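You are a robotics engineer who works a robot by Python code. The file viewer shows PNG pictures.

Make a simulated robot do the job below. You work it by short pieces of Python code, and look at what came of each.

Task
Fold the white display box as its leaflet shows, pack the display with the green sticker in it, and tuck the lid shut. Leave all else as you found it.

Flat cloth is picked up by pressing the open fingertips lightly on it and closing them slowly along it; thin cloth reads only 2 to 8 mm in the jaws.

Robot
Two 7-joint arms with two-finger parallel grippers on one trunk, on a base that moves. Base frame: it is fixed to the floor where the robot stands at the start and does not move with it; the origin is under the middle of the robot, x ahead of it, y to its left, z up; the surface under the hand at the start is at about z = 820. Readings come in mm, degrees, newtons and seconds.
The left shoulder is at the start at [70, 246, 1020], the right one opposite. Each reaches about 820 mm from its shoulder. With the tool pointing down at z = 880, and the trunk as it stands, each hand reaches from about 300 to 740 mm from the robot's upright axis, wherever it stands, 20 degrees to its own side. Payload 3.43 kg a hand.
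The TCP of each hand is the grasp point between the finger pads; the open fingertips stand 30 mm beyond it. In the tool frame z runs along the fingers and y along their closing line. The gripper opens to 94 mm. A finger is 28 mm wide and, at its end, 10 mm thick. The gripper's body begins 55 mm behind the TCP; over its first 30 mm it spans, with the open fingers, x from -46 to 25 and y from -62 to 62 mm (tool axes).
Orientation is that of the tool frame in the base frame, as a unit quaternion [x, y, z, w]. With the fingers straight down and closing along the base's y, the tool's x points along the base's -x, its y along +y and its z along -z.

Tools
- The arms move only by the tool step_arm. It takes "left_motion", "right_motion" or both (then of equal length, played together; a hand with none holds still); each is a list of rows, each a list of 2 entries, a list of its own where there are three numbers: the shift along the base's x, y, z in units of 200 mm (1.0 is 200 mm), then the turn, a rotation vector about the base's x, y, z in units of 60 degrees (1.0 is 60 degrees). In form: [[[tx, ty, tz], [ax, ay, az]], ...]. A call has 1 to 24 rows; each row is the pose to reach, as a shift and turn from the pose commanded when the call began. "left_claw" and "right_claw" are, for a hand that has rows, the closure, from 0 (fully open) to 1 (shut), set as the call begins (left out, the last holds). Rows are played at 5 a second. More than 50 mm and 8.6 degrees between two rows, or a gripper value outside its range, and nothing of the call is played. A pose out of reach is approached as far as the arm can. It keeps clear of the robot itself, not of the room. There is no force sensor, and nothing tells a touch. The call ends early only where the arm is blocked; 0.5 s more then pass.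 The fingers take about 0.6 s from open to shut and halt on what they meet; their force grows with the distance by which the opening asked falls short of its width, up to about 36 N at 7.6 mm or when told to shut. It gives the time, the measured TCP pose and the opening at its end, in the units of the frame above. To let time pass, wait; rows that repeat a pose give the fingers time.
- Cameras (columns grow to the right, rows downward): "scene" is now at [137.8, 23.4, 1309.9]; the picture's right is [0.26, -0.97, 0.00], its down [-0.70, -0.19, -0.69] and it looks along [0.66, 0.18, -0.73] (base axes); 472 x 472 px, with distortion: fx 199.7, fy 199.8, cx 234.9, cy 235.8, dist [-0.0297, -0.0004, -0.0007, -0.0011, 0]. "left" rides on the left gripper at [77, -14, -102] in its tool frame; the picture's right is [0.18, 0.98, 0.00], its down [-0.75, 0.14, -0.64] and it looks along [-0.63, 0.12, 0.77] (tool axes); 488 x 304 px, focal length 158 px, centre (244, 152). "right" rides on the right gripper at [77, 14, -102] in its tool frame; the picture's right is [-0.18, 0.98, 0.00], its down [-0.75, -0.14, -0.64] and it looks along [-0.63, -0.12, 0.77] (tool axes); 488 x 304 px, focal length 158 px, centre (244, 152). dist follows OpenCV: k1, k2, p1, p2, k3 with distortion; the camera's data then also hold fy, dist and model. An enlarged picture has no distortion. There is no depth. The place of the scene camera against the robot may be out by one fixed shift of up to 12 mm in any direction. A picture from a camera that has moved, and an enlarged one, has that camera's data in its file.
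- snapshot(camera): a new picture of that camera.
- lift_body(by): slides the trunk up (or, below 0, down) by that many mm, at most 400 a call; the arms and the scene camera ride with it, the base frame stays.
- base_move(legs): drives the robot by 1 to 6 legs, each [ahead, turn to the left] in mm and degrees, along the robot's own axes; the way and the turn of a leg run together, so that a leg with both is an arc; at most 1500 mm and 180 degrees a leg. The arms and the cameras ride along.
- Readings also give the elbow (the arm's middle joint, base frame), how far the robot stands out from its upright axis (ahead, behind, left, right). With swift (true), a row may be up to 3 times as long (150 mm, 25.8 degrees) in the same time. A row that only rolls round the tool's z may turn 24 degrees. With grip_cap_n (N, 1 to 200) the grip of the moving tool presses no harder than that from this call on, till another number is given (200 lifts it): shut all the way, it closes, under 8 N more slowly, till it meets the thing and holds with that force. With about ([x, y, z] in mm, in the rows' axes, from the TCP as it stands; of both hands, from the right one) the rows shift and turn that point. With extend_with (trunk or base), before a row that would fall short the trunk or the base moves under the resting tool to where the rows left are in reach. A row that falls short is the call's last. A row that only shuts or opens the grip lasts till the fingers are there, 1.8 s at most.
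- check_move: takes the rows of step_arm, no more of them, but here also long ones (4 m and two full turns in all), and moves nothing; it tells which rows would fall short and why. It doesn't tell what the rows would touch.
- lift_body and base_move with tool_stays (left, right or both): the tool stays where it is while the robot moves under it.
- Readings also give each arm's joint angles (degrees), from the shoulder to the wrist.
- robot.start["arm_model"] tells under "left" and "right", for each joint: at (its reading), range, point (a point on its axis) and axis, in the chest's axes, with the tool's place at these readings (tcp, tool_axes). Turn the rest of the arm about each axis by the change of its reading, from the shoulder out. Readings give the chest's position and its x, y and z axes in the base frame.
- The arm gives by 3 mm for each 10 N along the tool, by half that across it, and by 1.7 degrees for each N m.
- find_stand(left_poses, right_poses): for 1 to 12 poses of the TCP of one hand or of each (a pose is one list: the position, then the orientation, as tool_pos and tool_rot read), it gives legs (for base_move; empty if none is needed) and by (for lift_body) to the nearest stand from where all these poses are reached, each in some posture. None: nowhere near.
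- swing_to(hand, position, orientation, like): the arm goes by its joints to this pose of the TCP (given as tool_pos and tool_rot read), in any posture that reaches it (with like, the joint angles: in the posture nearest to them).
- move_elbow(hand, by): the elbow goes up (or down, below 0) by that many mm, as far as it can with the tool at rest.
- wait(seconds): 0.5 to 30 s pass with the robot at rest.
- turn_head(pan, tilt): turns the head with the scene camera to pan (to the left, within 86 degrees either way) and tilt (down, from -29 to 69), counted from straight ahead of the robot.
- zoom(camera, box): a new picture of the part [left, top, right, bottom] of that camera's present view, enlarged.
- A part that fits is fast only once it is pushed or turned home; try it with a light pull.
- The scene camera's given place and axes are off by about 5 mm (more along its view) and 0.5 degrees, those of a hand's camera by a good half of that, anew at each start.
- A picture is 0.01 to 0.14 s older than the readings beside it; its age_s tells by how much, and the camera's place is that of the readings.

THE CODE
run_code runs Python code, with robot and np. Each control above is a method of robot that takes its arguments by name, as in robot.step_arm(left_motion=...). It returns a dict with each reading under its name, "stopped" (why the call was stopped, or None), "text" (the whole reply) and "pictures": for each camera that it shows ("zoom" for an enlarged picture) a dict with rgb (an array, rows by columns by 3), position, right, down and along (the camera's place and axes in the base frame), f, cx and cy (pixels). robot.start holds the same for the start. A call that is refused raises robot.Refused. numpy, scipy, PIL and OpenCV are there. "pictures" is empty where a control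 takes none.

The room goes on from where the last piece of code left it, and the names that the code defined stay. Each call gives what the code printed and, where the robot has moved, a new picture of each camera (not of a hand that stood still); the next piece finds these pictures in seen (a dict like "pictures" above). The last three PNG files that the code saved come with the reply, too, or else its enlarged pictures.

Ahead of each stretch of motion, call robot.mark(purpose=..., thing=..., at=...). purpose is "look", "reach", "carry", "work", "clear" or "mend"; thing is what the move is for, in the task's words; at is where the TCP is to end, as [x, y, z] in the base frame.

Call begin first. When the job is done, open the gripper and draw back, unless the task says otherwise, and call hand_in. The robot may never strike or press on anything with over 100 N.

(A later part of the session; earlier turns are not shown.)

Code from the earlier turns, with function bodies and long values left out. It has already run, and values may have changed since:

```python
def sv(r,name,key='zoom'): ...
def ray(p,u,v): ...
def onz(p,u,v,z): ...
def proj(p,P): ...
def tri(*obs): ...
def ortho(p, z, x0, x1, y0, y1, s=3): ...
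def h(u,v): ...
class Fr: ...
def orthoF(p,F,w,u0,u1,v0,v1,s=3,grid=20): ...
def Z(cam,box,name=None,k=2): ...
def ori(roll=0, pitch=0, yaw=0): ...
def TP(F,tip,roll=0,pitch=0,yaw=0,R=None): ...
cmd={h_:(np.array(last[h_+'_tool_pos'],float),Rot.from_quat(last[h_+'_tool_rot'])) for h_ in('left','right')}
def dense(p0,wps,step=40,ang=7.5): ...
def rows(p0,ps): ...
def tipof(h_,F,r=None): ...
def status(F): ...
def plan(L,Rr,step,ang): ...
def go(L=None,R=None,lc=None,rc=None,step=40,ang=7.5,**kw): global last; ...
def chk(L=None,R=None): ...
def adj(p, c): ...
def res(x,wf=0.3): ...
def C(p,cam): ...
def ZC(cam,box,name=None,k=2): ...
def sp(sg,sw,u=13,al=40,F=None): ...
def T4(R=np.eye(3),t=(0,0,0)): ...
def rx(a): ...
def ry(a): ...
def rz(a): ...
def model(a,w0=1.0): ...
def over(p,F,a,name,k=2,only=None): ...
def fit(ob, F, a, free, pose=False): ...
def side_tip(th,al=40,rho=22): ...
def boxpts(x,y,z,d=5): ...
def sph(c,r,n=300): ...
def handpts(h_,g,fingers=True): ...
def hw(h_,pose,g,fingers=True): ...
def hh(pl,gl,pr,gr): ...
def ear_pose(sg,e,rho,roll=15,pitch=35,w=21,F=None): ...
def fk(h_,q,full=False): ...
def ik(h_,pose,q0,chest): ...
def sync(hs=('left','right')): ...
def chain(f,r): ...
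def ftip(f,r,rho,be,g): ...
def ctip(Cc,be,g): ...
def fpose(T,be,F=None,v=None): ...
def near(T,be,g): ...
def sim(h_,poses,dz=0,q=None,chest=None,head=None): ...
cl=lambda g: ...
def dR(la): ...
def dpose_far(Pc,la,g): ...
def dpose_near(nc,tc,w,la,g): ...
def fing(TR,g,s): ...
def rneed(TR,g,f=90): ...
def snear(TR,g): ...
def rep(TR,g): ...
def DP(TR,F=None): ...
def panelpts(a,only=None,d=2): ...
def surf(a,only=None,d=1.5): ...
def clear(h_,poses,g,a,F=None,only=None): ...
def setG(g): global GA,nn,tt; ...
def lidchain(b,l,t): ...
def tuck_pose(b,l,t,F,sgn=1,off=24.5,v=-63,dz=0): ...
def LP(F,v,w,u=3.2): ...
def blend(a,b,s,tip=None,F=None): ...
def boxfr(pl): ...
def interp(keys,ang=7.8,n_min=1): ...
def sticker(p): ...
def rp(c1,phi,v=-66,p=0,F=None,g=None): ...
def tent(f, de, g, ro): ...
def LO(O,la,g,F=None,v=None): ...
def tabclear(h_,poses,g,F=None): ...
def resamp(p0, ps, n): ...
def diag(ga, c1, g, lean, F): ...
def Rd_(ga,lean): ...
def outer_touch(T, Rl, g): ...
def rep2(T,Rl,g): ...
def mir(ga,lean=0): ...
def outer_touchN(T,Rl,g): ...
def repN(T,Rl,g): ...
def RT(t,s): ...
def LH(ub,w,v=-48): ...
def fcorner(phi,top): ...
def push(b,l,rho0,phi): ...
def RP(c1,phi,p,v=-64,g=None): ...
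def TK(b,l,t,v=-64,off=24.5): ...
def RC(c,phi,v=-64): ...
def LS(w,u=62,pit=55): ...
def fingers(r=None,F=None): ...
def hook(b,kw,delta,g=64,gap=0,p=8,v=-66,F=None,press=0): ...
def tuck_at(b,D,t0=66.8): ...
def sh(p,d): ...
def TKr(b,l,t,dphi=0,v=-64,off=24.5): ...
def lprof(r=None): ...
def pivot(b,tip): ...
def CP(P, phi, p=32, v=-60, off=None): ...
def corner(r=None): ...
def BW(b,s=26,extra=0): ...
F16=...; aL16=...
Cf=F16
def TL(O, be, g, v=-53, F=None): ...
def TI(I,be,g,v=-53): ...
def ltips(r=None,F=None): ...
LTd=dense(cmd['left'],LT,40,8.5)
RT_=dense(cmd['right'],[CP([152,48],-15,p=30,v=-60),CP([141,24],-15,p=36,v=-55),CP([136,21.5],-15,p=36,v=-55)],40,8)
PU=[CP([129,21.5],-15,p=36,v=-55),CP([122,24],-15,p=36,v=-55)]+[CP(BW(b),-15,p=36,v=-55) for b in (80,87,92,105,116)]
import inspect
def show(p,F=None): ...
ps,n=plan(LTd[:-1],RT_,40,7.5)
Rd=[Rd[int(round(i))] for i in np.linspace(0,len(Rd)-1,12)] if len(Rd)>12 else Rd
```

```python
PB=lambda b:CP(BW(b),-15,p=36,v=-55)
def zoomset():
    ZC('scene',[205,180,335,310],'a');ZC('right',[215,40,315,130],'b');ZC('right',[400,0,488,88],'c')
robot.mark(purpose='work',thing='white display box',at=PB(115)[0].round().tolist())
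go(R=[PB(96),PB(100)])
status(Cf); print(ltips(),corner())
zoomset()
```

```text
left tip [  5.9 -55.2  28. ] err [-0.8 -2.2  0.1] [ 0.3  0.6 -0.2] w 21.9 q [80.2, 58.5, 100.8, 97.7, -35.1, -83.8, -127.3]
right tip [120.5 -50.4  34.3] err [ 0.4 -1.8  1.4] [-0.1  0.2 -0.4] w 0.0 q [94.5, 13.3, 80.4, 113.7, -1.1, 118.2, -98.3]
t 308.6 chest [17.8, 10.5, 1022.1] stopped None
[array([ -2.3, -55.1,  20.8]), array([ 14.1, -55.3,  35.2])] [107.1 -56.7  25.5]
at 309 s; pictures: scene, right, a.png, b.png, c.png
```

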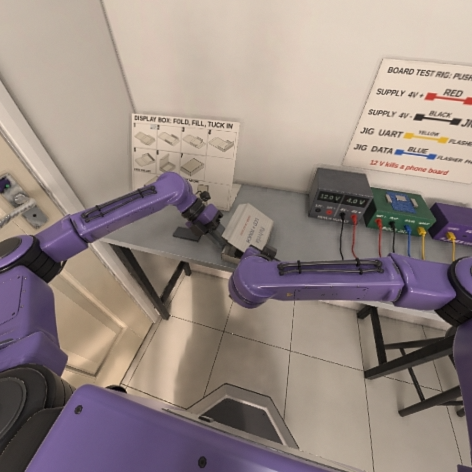

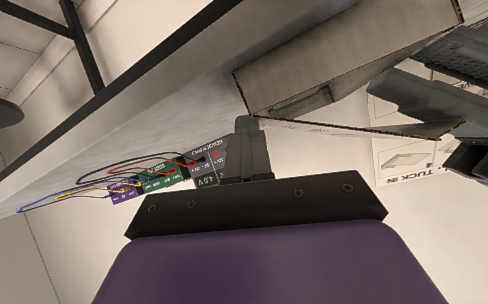

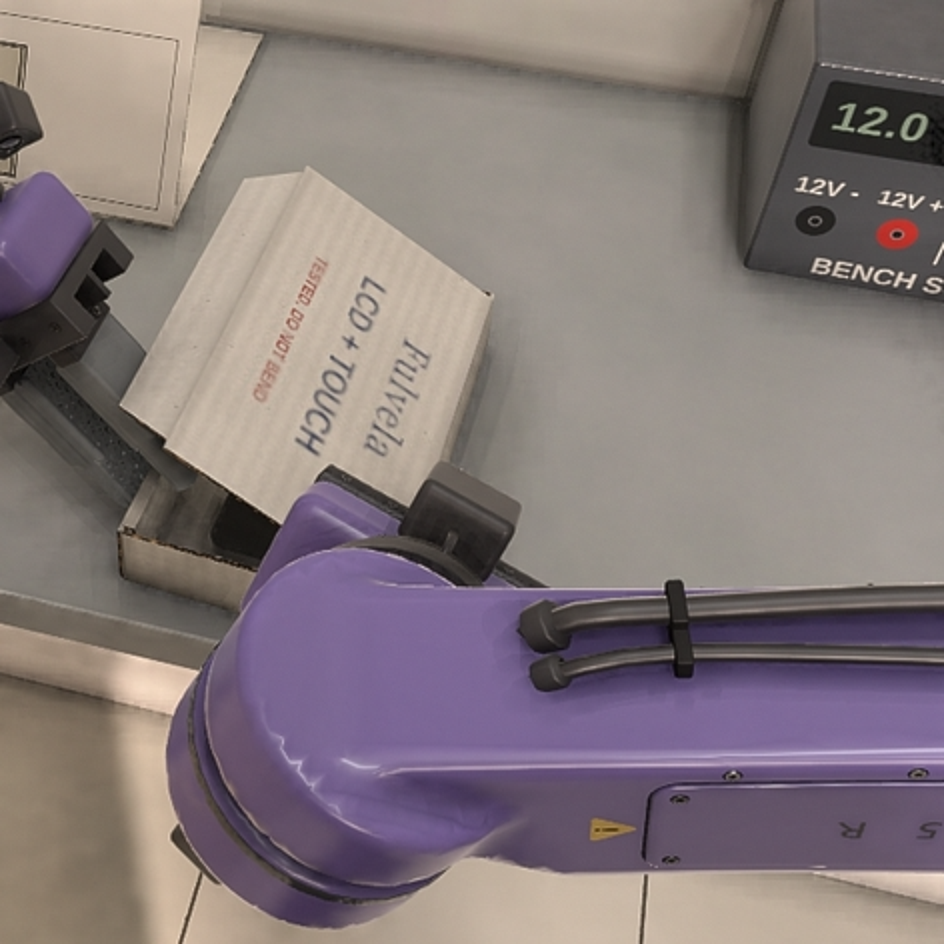

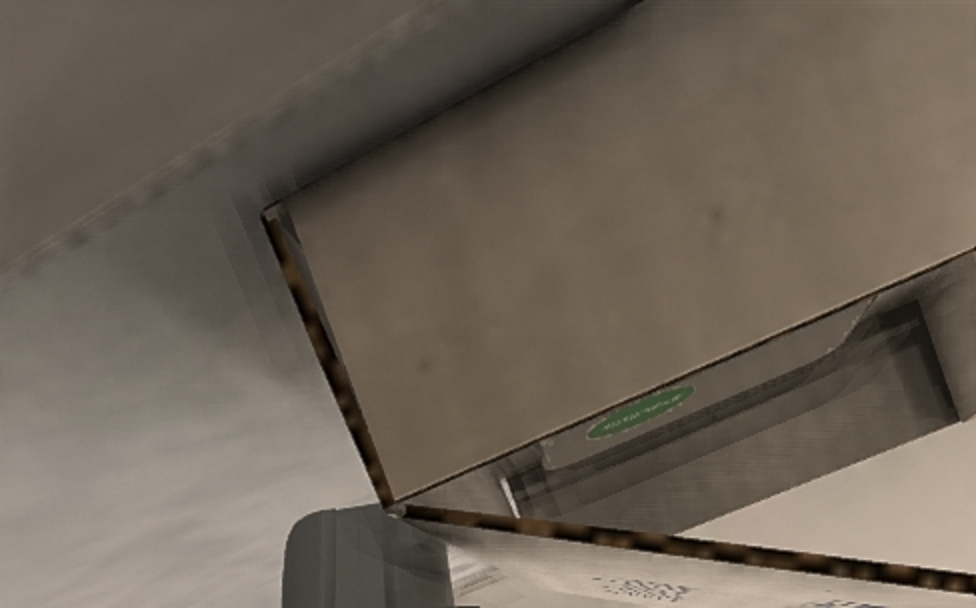

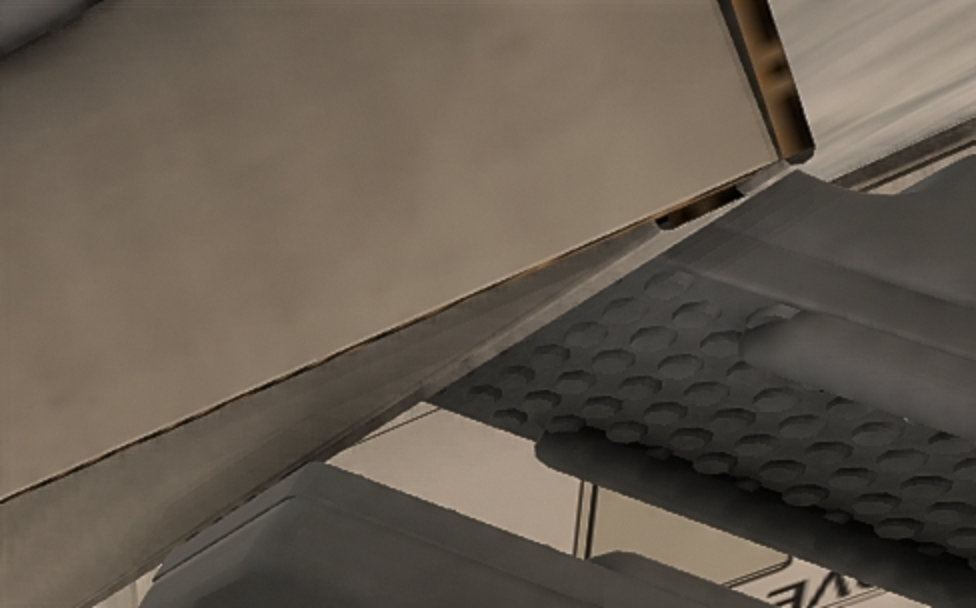

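```python
go(R=[PB(103),PB(106.5)])
status(Cf); print(ltips(),corner())
zoomset()
```

```text
left tip [  3.7 -53.6  27.8] err [-3.  -0.7 -0.1] [ 0.3  0.6 -0.1] w 22.2 q [80.2, 58.6, 100.8, 97.7, -35.1, -83.9, -127.3]
right tip [120.3 -52.2  34.1] err [ 3.1 -3.6  1.7] [ 0.   0.2 -0.4] w 0.0 q [94.5, 12.9, 80.4, 113.3, -1.1, 118.3, -98.2]
t 309.3 chest [17.5, 10.3, 1022.1] stopped None
[array([ -4.6, -53.5,  20.4]), array([ 12.1, -53.6,  35.1])] [107.  -58.5  25.3]
at 309 s; pictures: scene, a.png, b.png, c.png
```

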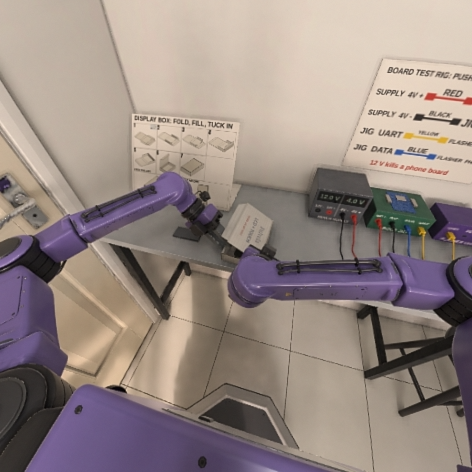

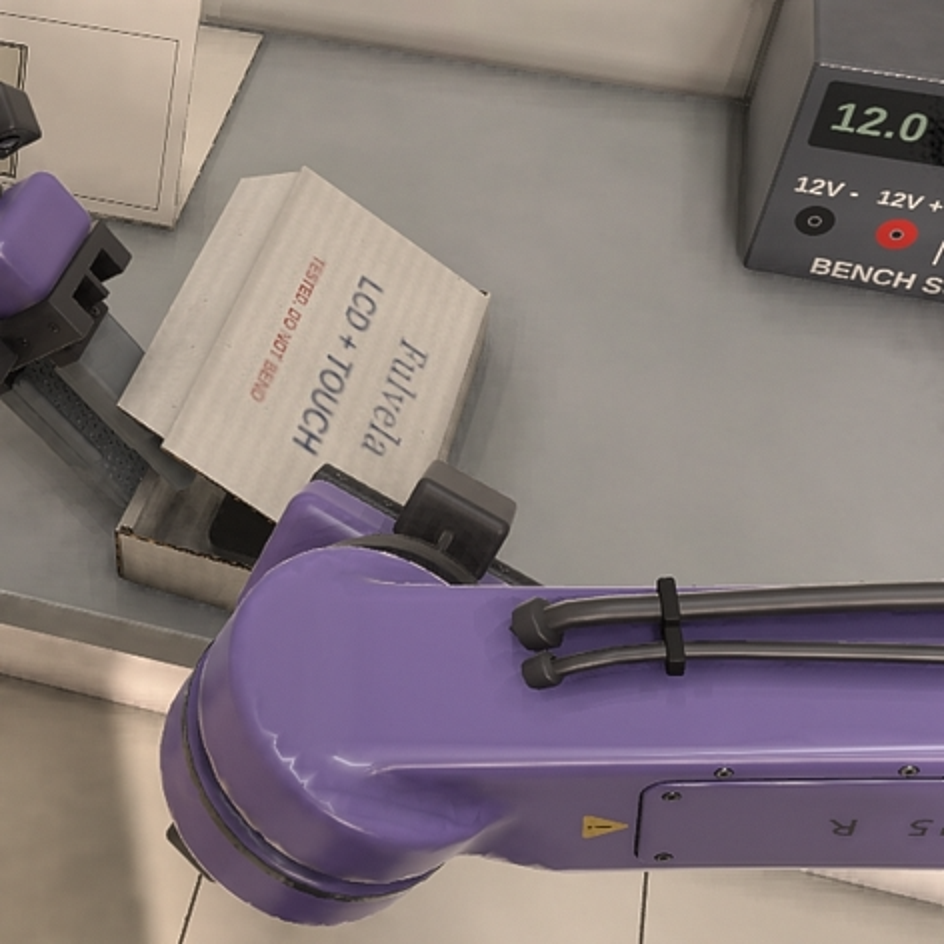

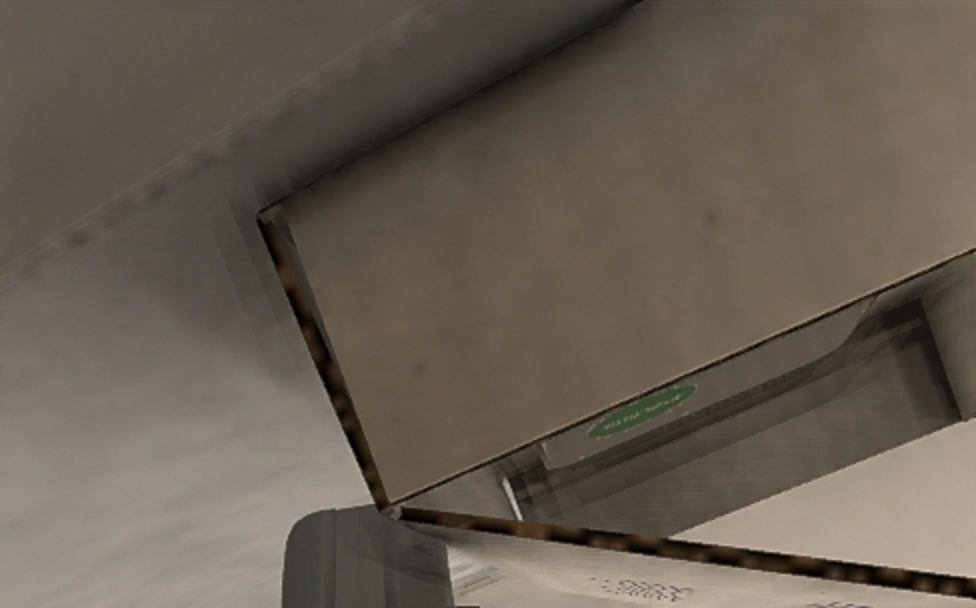

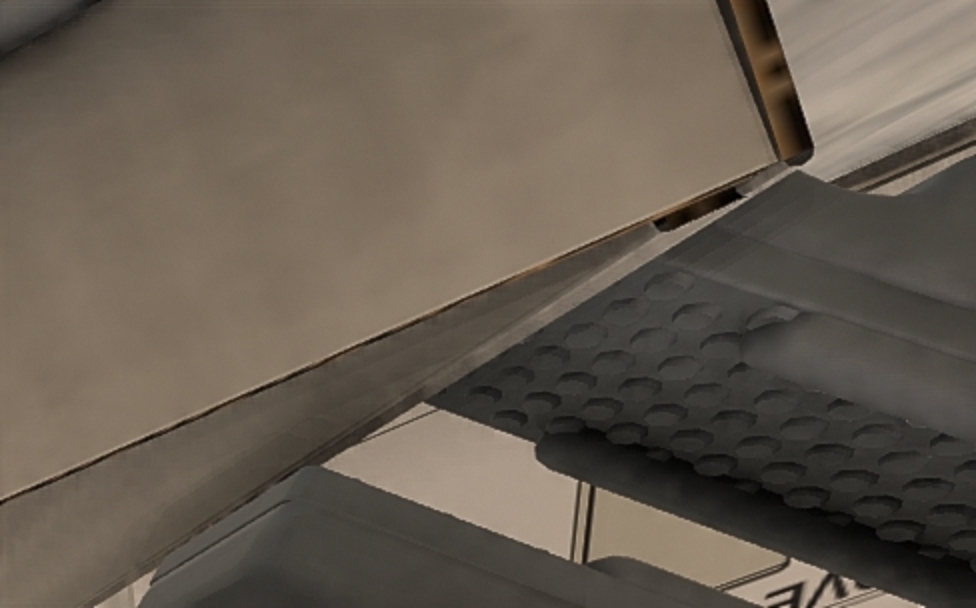

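```python
ZC('left',[265,105,315,155],'a');ZC('scene',[258,206,288,236],'b');ZC('right',[238,100,274,128],'c')
```

```text
at 309 s; pictures: a.png, b.png, c.png
```

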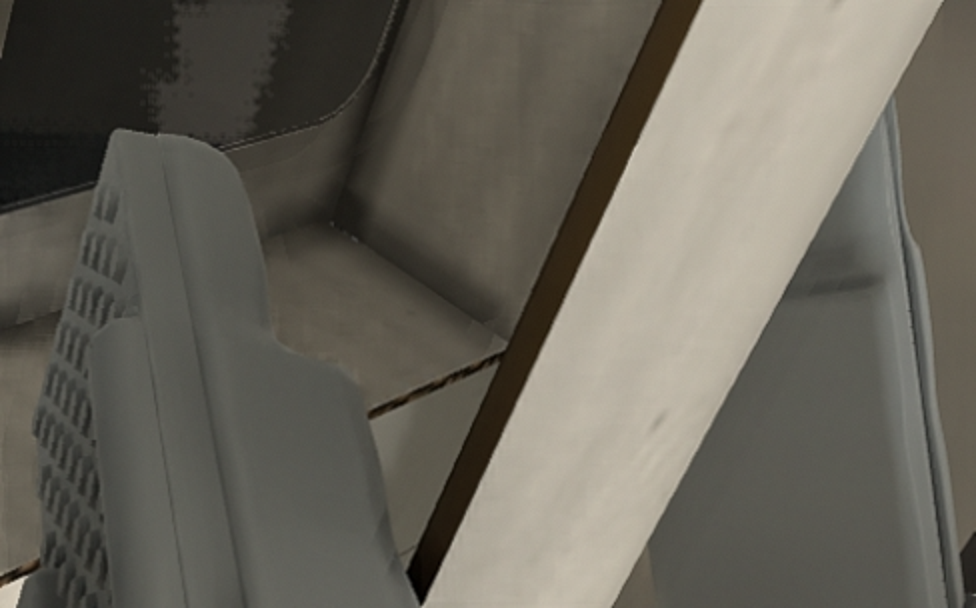

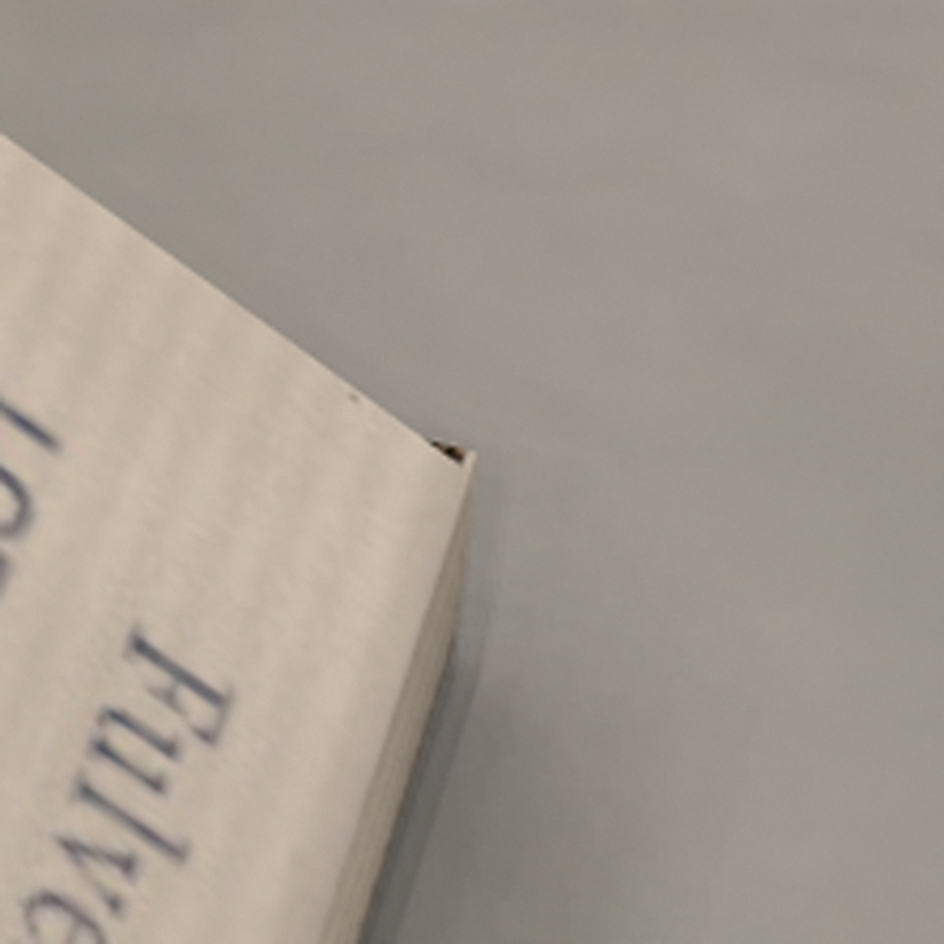

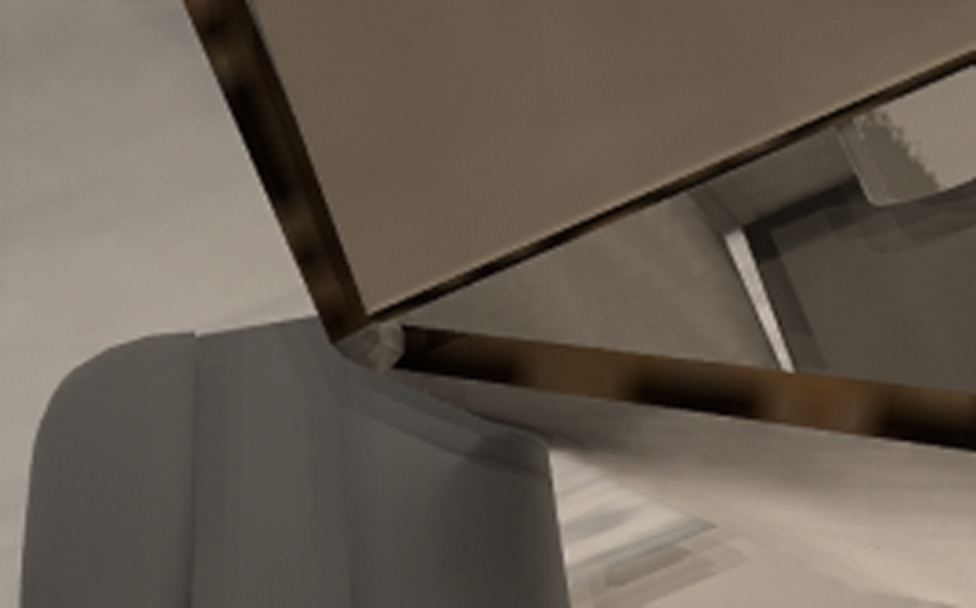

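```python
for i in range(4):
    last=robot.wait(seconds=30)
status(Cf)
zoomset()
```

```text
left tip [  2.8 -54.5  27.5] err [-3.9 -1.5 -0.3] [ 0.2  0.9 -0.3] w 22.3 q [80.3, 58.6, 100.8, 97.7, -35.1, -84.1, -127.3]
right tip [120.  -50.7  33.4] err [ 2.7 -2.1  1.1] [-0.1  0.1 -0.3] w 0.0 q [94.5, 12.7, 80.3, 113.2, -1.0, 118.3, -98.2]
t 429.3 chest [17.7, 10.6, 1022.1] stopped None
at 429 s; pictures: scene, a.png, b.png, c.png
```

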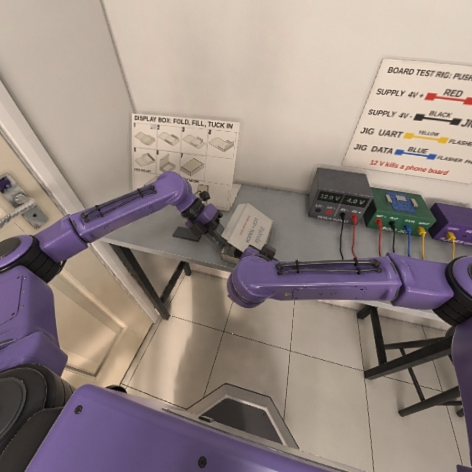

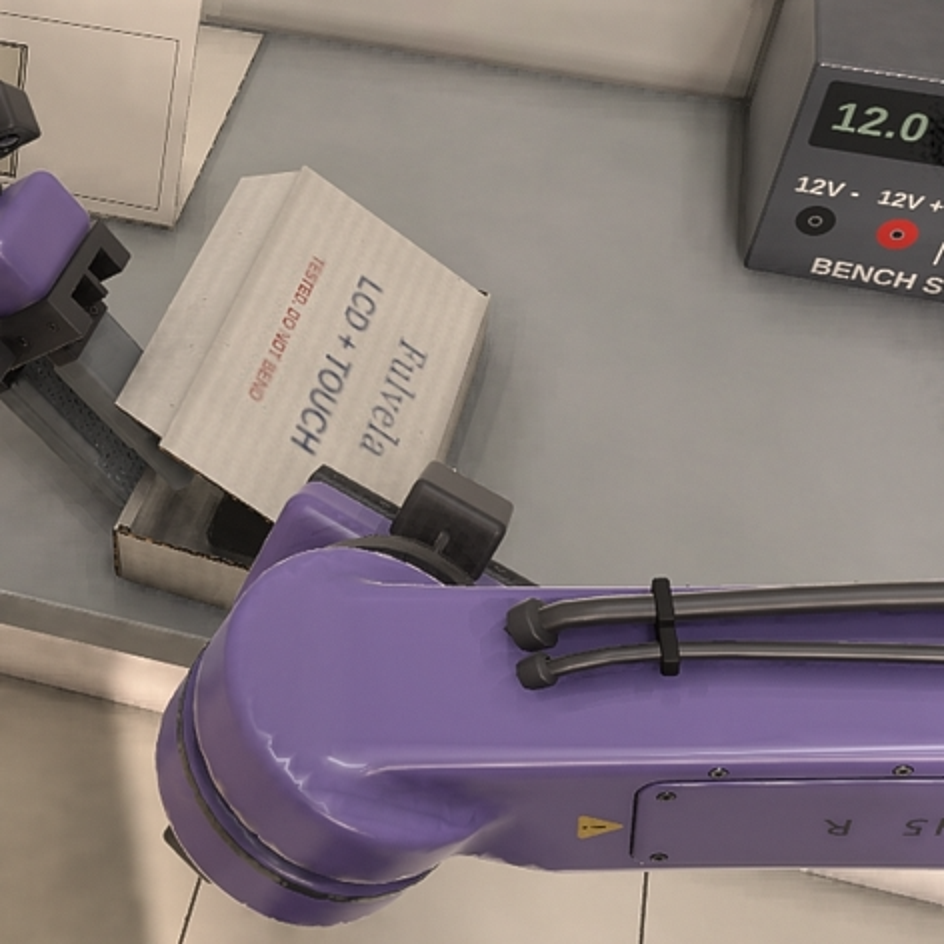

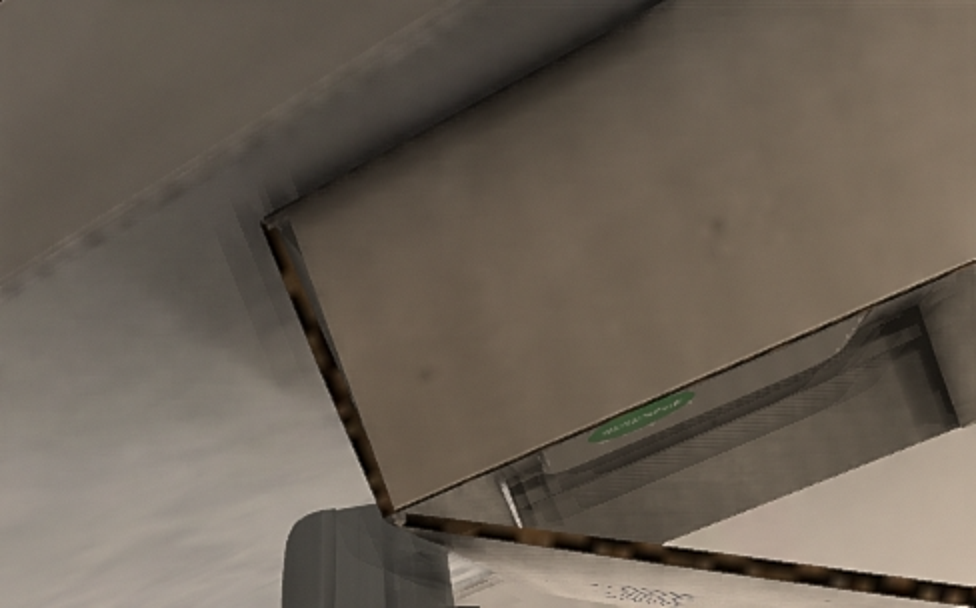

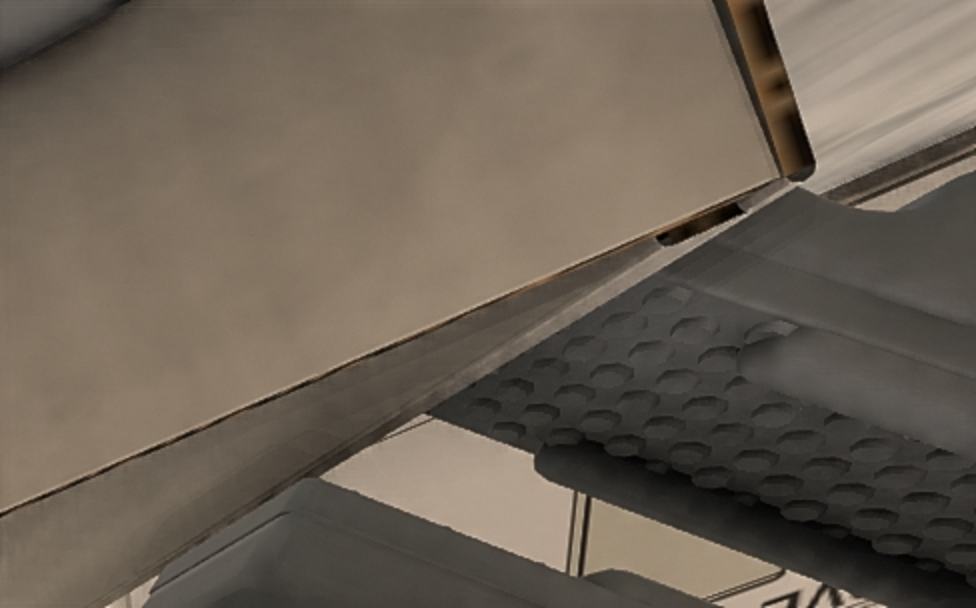

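```python
ZC('scene',[128,108,244,190],'a');ZC('scene',[130,145,186,185],'b');ZC('scene',[180,148,240,190],'c')
import re
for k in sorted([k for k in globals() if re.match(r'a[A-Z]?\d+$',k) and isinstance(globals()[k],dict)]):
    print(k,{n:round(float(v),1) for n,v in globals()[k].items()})
```

```text
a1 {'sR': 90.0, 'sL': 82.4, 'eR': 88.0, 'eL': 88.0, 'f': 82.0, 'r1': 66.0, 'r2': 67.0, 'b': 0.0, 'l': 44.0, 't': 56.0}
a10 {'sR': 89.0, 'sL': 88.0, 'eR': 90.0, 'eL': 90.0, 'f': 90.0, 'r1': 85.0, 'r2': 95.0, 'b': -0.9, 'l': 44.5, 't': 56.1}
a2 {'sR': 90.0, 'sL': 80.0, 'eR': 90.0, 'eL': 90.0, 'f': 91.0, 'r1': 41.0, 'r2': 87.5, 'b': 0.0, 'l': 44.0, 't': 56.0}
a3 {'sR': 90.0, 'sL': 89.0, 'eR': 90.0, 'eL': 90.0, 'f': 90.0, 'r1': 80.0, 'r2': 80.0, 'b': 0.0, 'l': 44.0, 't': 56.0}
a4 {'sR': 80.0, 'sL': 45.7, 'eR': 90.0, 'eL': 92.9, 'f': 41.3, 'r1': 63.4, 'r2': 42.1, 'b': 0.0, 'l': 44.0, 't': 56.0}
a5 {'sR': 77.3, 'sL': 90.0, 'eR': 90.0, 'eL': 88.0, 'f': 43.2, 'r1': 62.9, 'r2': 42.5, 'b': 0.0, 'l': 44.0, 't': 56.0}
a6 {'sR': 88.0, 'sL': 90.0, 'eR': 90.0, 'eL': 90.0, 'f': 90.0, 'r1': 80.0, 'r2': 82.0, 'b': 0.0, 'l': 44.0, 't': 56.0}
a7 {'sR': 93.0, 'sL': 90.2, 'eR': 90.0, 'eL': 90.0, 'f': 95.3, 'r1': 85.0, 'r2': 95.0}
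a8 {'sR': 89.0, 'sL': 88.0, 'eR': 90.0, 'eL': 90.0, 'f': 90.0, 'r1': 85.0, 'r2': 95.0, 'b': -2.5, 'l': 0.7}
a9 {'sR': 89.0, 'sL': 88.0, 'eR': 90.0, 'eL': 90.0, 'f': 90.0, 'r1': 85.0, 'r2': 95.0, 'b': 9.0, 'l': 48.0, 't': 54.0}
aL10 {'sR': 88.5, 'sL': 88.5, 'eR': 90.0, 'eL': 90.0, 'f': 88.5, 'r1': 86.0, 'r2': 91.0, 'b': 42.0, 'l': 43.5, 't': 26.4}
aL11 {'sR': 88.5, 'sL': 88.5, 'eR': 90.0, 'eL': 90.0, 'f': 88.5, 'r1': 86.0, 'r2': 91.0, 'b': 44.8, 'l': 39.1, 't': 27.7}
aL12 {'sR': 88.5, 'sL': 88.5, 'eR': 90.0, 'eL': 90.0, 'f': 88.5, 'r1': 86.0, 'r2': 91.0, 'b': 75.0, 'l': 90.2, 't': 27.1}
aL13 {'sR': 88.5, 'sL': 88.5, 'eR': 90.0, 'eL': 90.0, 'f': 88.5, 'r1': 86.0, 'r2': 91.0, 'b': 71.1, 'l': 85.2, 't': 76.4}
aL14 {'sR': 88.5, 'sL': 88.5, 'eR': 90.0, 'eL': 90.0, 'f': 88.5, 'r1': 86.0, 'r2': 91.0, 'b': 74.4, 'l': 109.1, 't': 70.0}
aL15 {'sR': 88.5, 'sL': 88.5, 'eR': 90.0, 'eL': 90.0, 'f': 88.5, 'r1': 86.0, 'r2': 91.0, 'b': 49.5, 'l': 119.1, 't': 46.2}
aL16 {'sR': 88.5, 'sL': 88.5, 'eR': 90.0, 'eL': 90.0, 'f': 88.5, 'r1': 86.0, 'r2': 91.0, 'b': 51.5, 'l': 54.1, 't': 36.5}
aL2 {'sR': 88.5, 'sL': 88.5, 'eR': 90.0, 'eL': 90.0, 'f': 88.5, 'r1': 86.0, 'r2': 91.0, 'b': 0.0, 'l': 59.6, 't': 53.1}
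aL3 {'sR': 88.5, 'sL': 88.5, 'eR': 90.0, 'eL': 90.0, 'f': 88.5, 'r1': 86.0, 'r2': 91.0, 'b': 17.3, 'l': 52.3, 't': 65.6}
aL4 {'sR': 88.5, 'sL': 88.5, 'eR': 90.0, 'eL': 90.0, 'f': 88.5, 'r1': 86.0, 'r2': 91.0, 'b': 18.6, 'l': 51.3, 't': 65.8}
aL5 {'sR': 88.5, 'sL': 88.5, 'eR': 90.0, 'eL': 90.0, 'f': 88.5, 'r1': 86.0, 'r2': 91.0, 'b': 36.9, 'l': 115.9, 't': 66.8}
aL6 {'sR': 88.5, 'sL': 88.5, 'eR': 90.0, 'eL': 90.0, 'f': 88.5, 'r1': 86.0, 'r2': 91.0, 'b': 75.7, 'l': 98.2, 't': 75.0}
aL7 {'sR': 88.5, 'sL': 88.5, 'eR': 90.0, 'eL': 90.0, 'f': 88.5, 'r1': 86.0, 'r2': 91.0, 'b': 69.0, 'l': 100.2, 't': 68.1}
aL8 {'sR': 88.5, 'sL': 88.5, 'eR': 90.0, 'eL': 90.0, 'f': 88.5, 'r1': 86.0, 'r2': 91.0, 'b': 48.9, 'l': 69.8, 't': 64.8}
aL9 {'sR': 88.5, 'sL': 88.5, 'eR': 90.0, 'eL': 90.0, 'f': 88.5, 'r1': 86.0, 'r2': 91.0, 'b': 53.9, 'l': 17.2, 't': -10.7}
at 429 s; pictures: a.png, b.png, c.png
```

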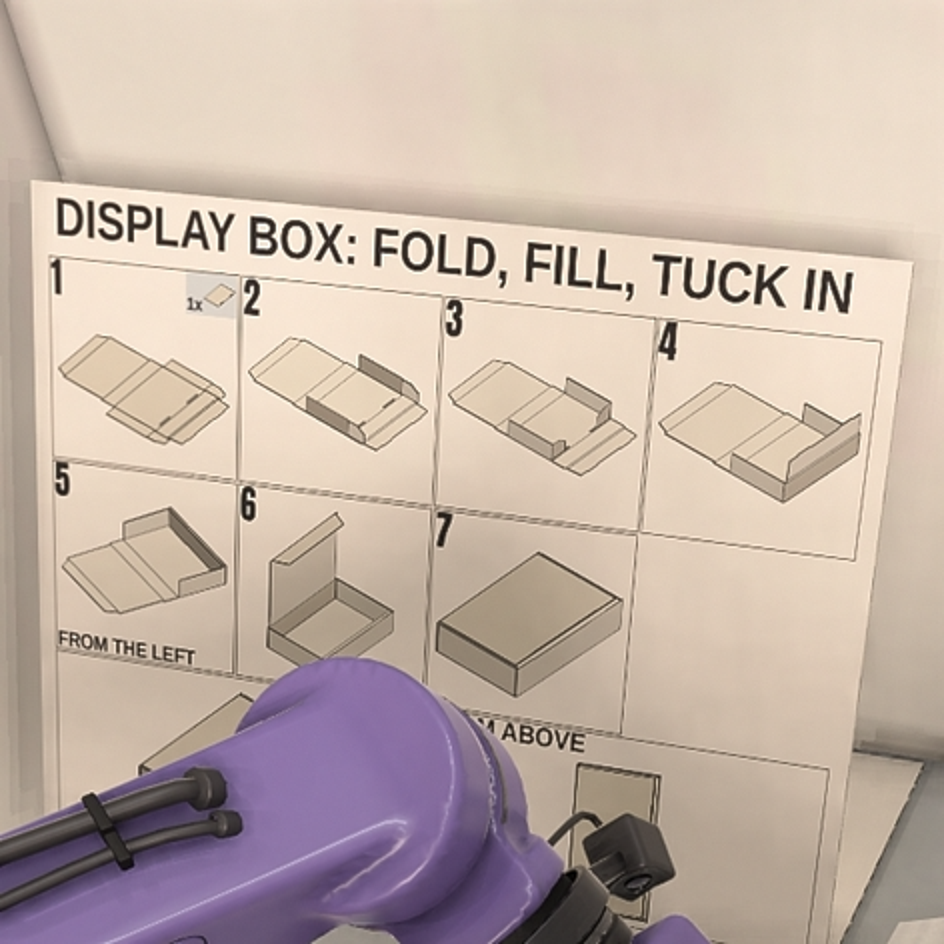

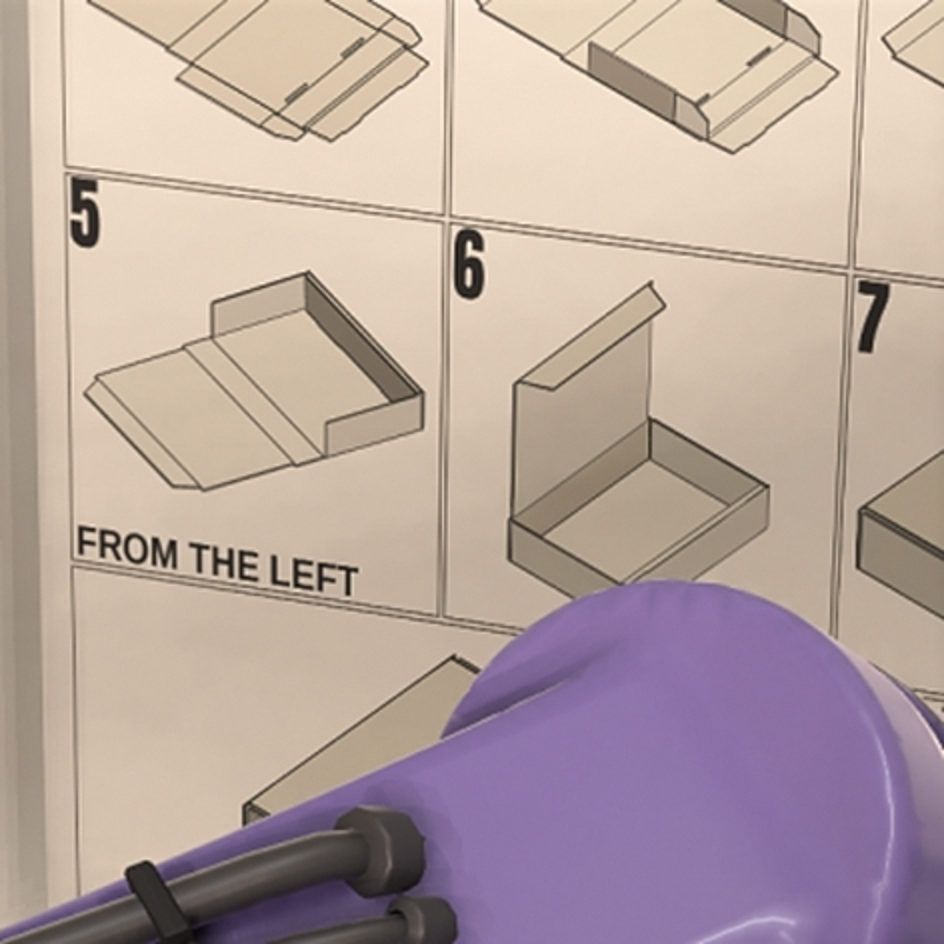

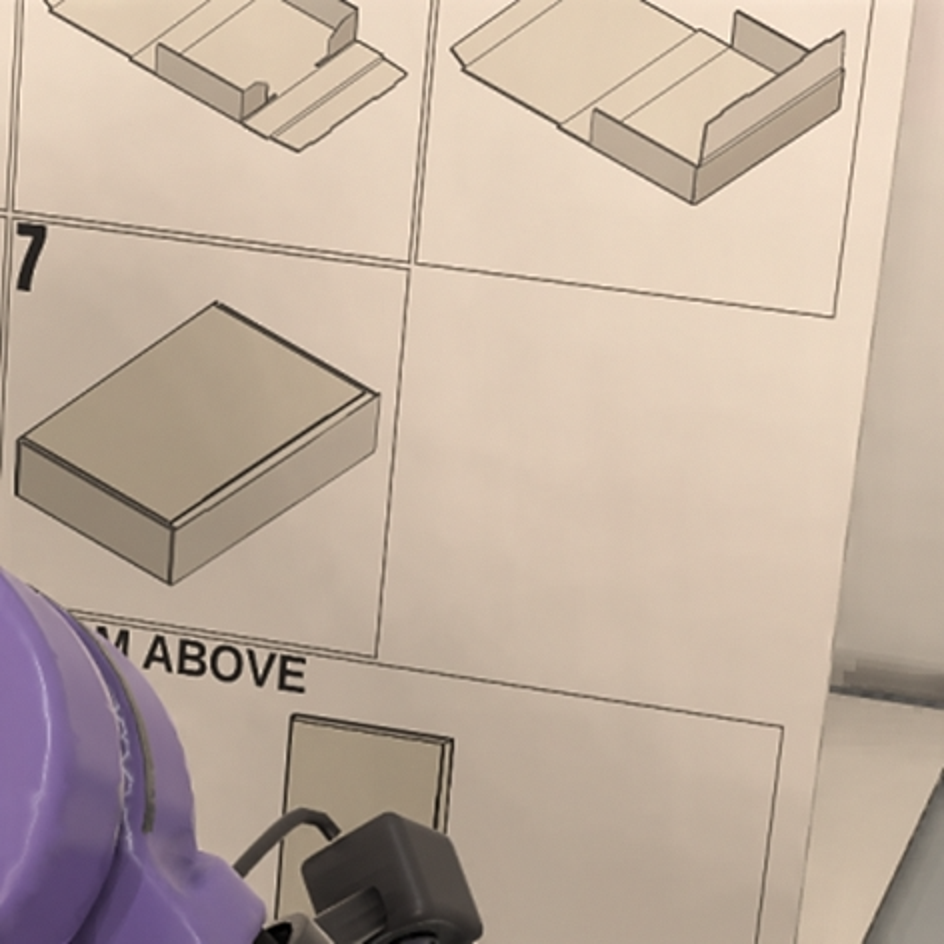

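```python
robot.mark(purpose='clear',thing='white display box',at=RT_[4][0].round().tolist())
go(R=[PB(98),PB(90),PB(80),PU[1],PU[0],RT_[4]])
status(Cf); print(ltips(),corner())
ZC('scene',[205,180,335,310],'a');pr=ZC('right',[215,20,335,130],'b')
```

```text
left tip [  5.6 -54.5  27.1] err [-1.3 -1.4 -0.9] [ 0.2  0.2 -0.3] w 21.5 q [80.2, 58.5, 100.9, 97.8, -34.9, -83.7, -127.4]
right tip [147.9 -51.3  29.4] err [-0.4 -2.7  1.3] [-0.1  0.2 -0.1] w 0.0 q [94.0, 18.9, 80.0, 118.8, -2.4, 117.4, -98.1]
t 431.1 chest [18.3, 10.1, 1023.0] stopped None
[array([ -2.4, -54.4,  20. ]), array([ 13.6, -54.5,  34.3])] [134.6 -57.7  20.6]
at 431 s; pictures: scene, right, a.png, b.png
```

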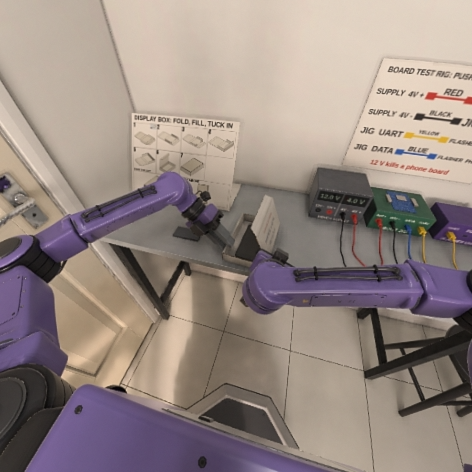

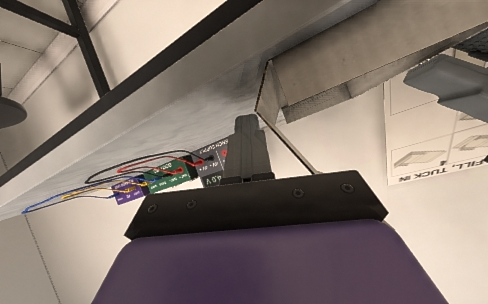

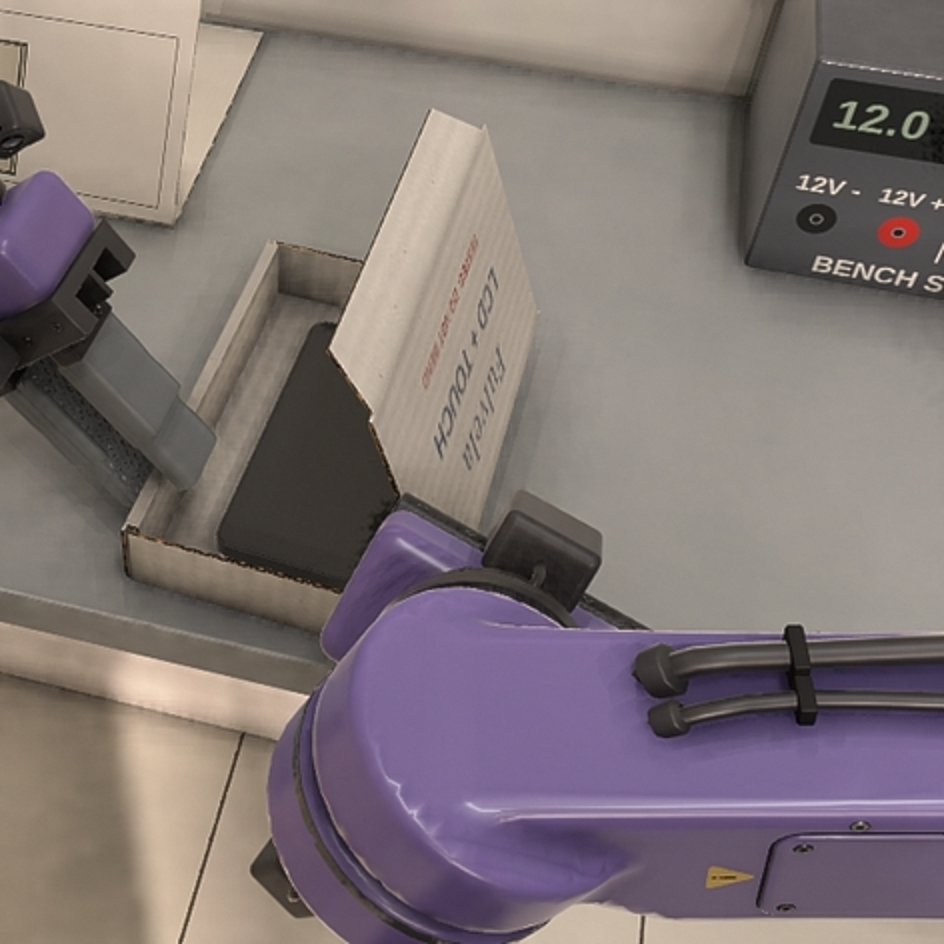

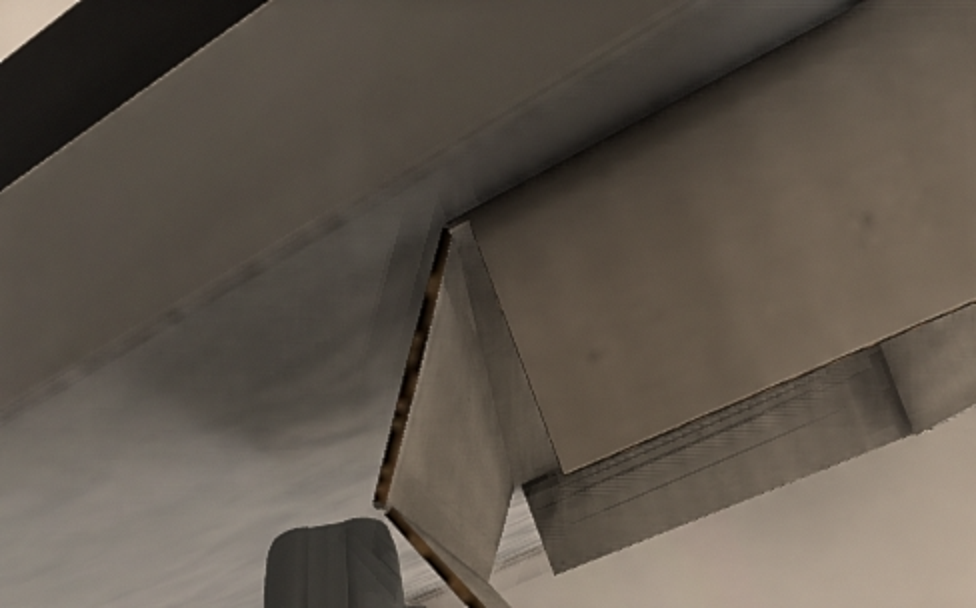

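```python
ps_=ZC('scene',[205,180,335,310],'a');pr=ZC('right',[215,20,335,130],'b')
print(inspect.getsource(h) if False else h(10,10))
aL17,F17=fit([(pr,'back',0,(449,228)),(pr,'back',1,(381,507)),(ps_,'tuck',0,(374,412)),(ps_,'tuck',1,(331,350)),(ps_,'tuck',2,(434,109)),(ps_,'lid',2,(486,126)),(ps_,'back',2,(540,312)),(ps_,'front',1,(124,528)),(ps_,'front',0,(129,578)),(ps_,'front',2,(273,240))],F16,aL16,['b','l','t'],pose=True)
over(pr,F17,aL17,'c',k=1,only=['back','lid','sideR'])
```

```text
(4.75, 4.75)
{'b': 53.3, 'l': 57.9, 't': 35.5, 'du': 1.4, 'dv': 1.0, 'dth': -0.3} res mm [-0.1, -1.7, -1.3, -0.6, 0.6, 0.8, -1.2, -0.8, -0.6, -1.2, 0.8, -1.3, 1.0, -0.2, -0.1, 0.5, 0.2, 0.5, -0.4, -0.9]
at 431 s; pictures: a.png, b.png, c.png
```

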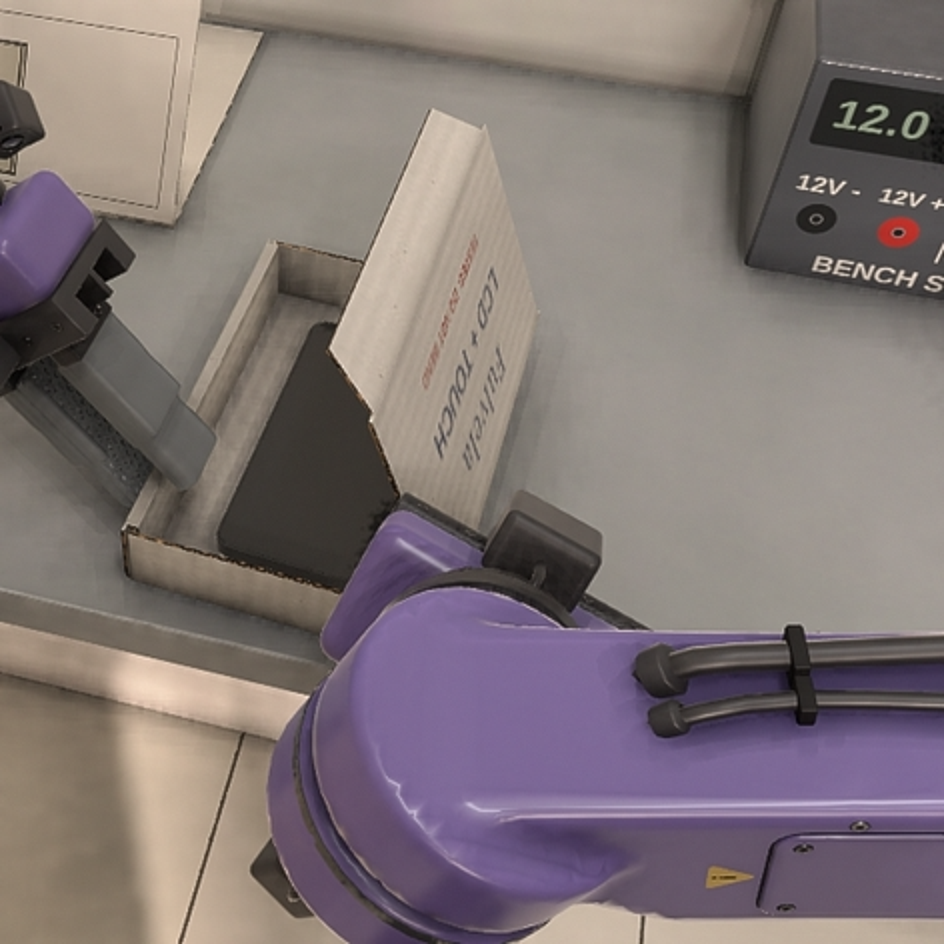

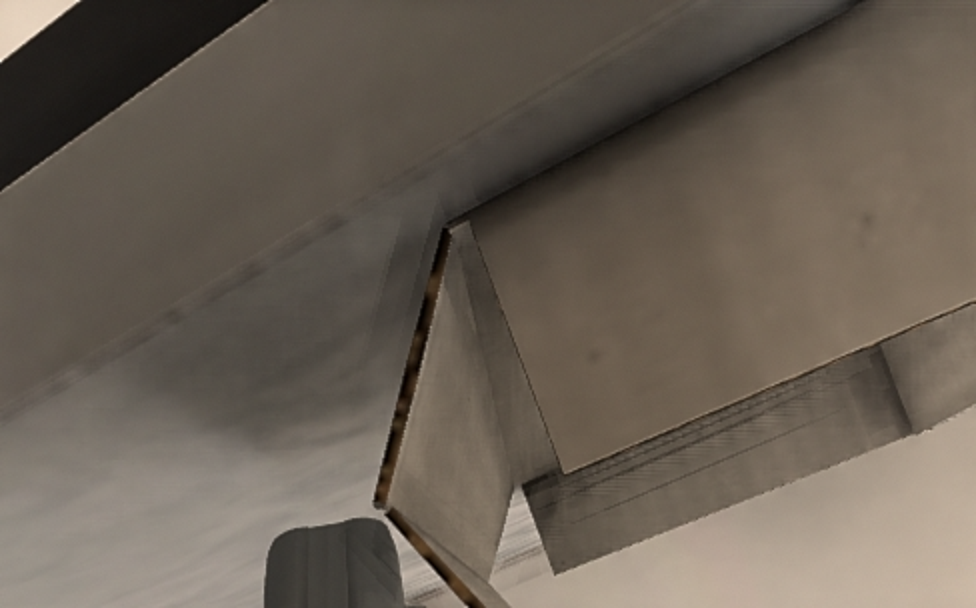

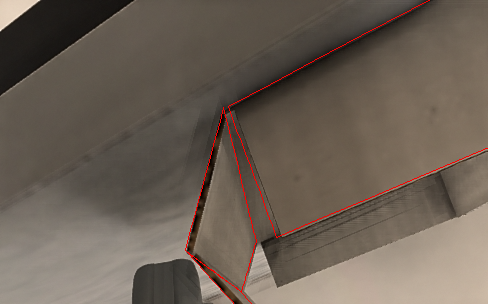

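```python
pl=ZC('left',[200,90,290,200],'a'); over(pl,F17,aL17,'a',only=['front','ridge','inner','sideR'])
pr=ZC('right',[380,0,488,100],'b'); over(pr,F17,aL17,'b',only=['front','ridge','inner','sideR'])
ps_=ZC('scene',[212,225,252,265],'c'); over(ps_,F17,aL17,'c',only=['front','ridge','inner','sideR'])
print(ltips(F=F17))
```

```text
[array([ -3.5, -55.4,  20. ]), array([ 12.5, -55.4,  34.3])]
at 431 s; pictures: a.png, b.png, c.png
```

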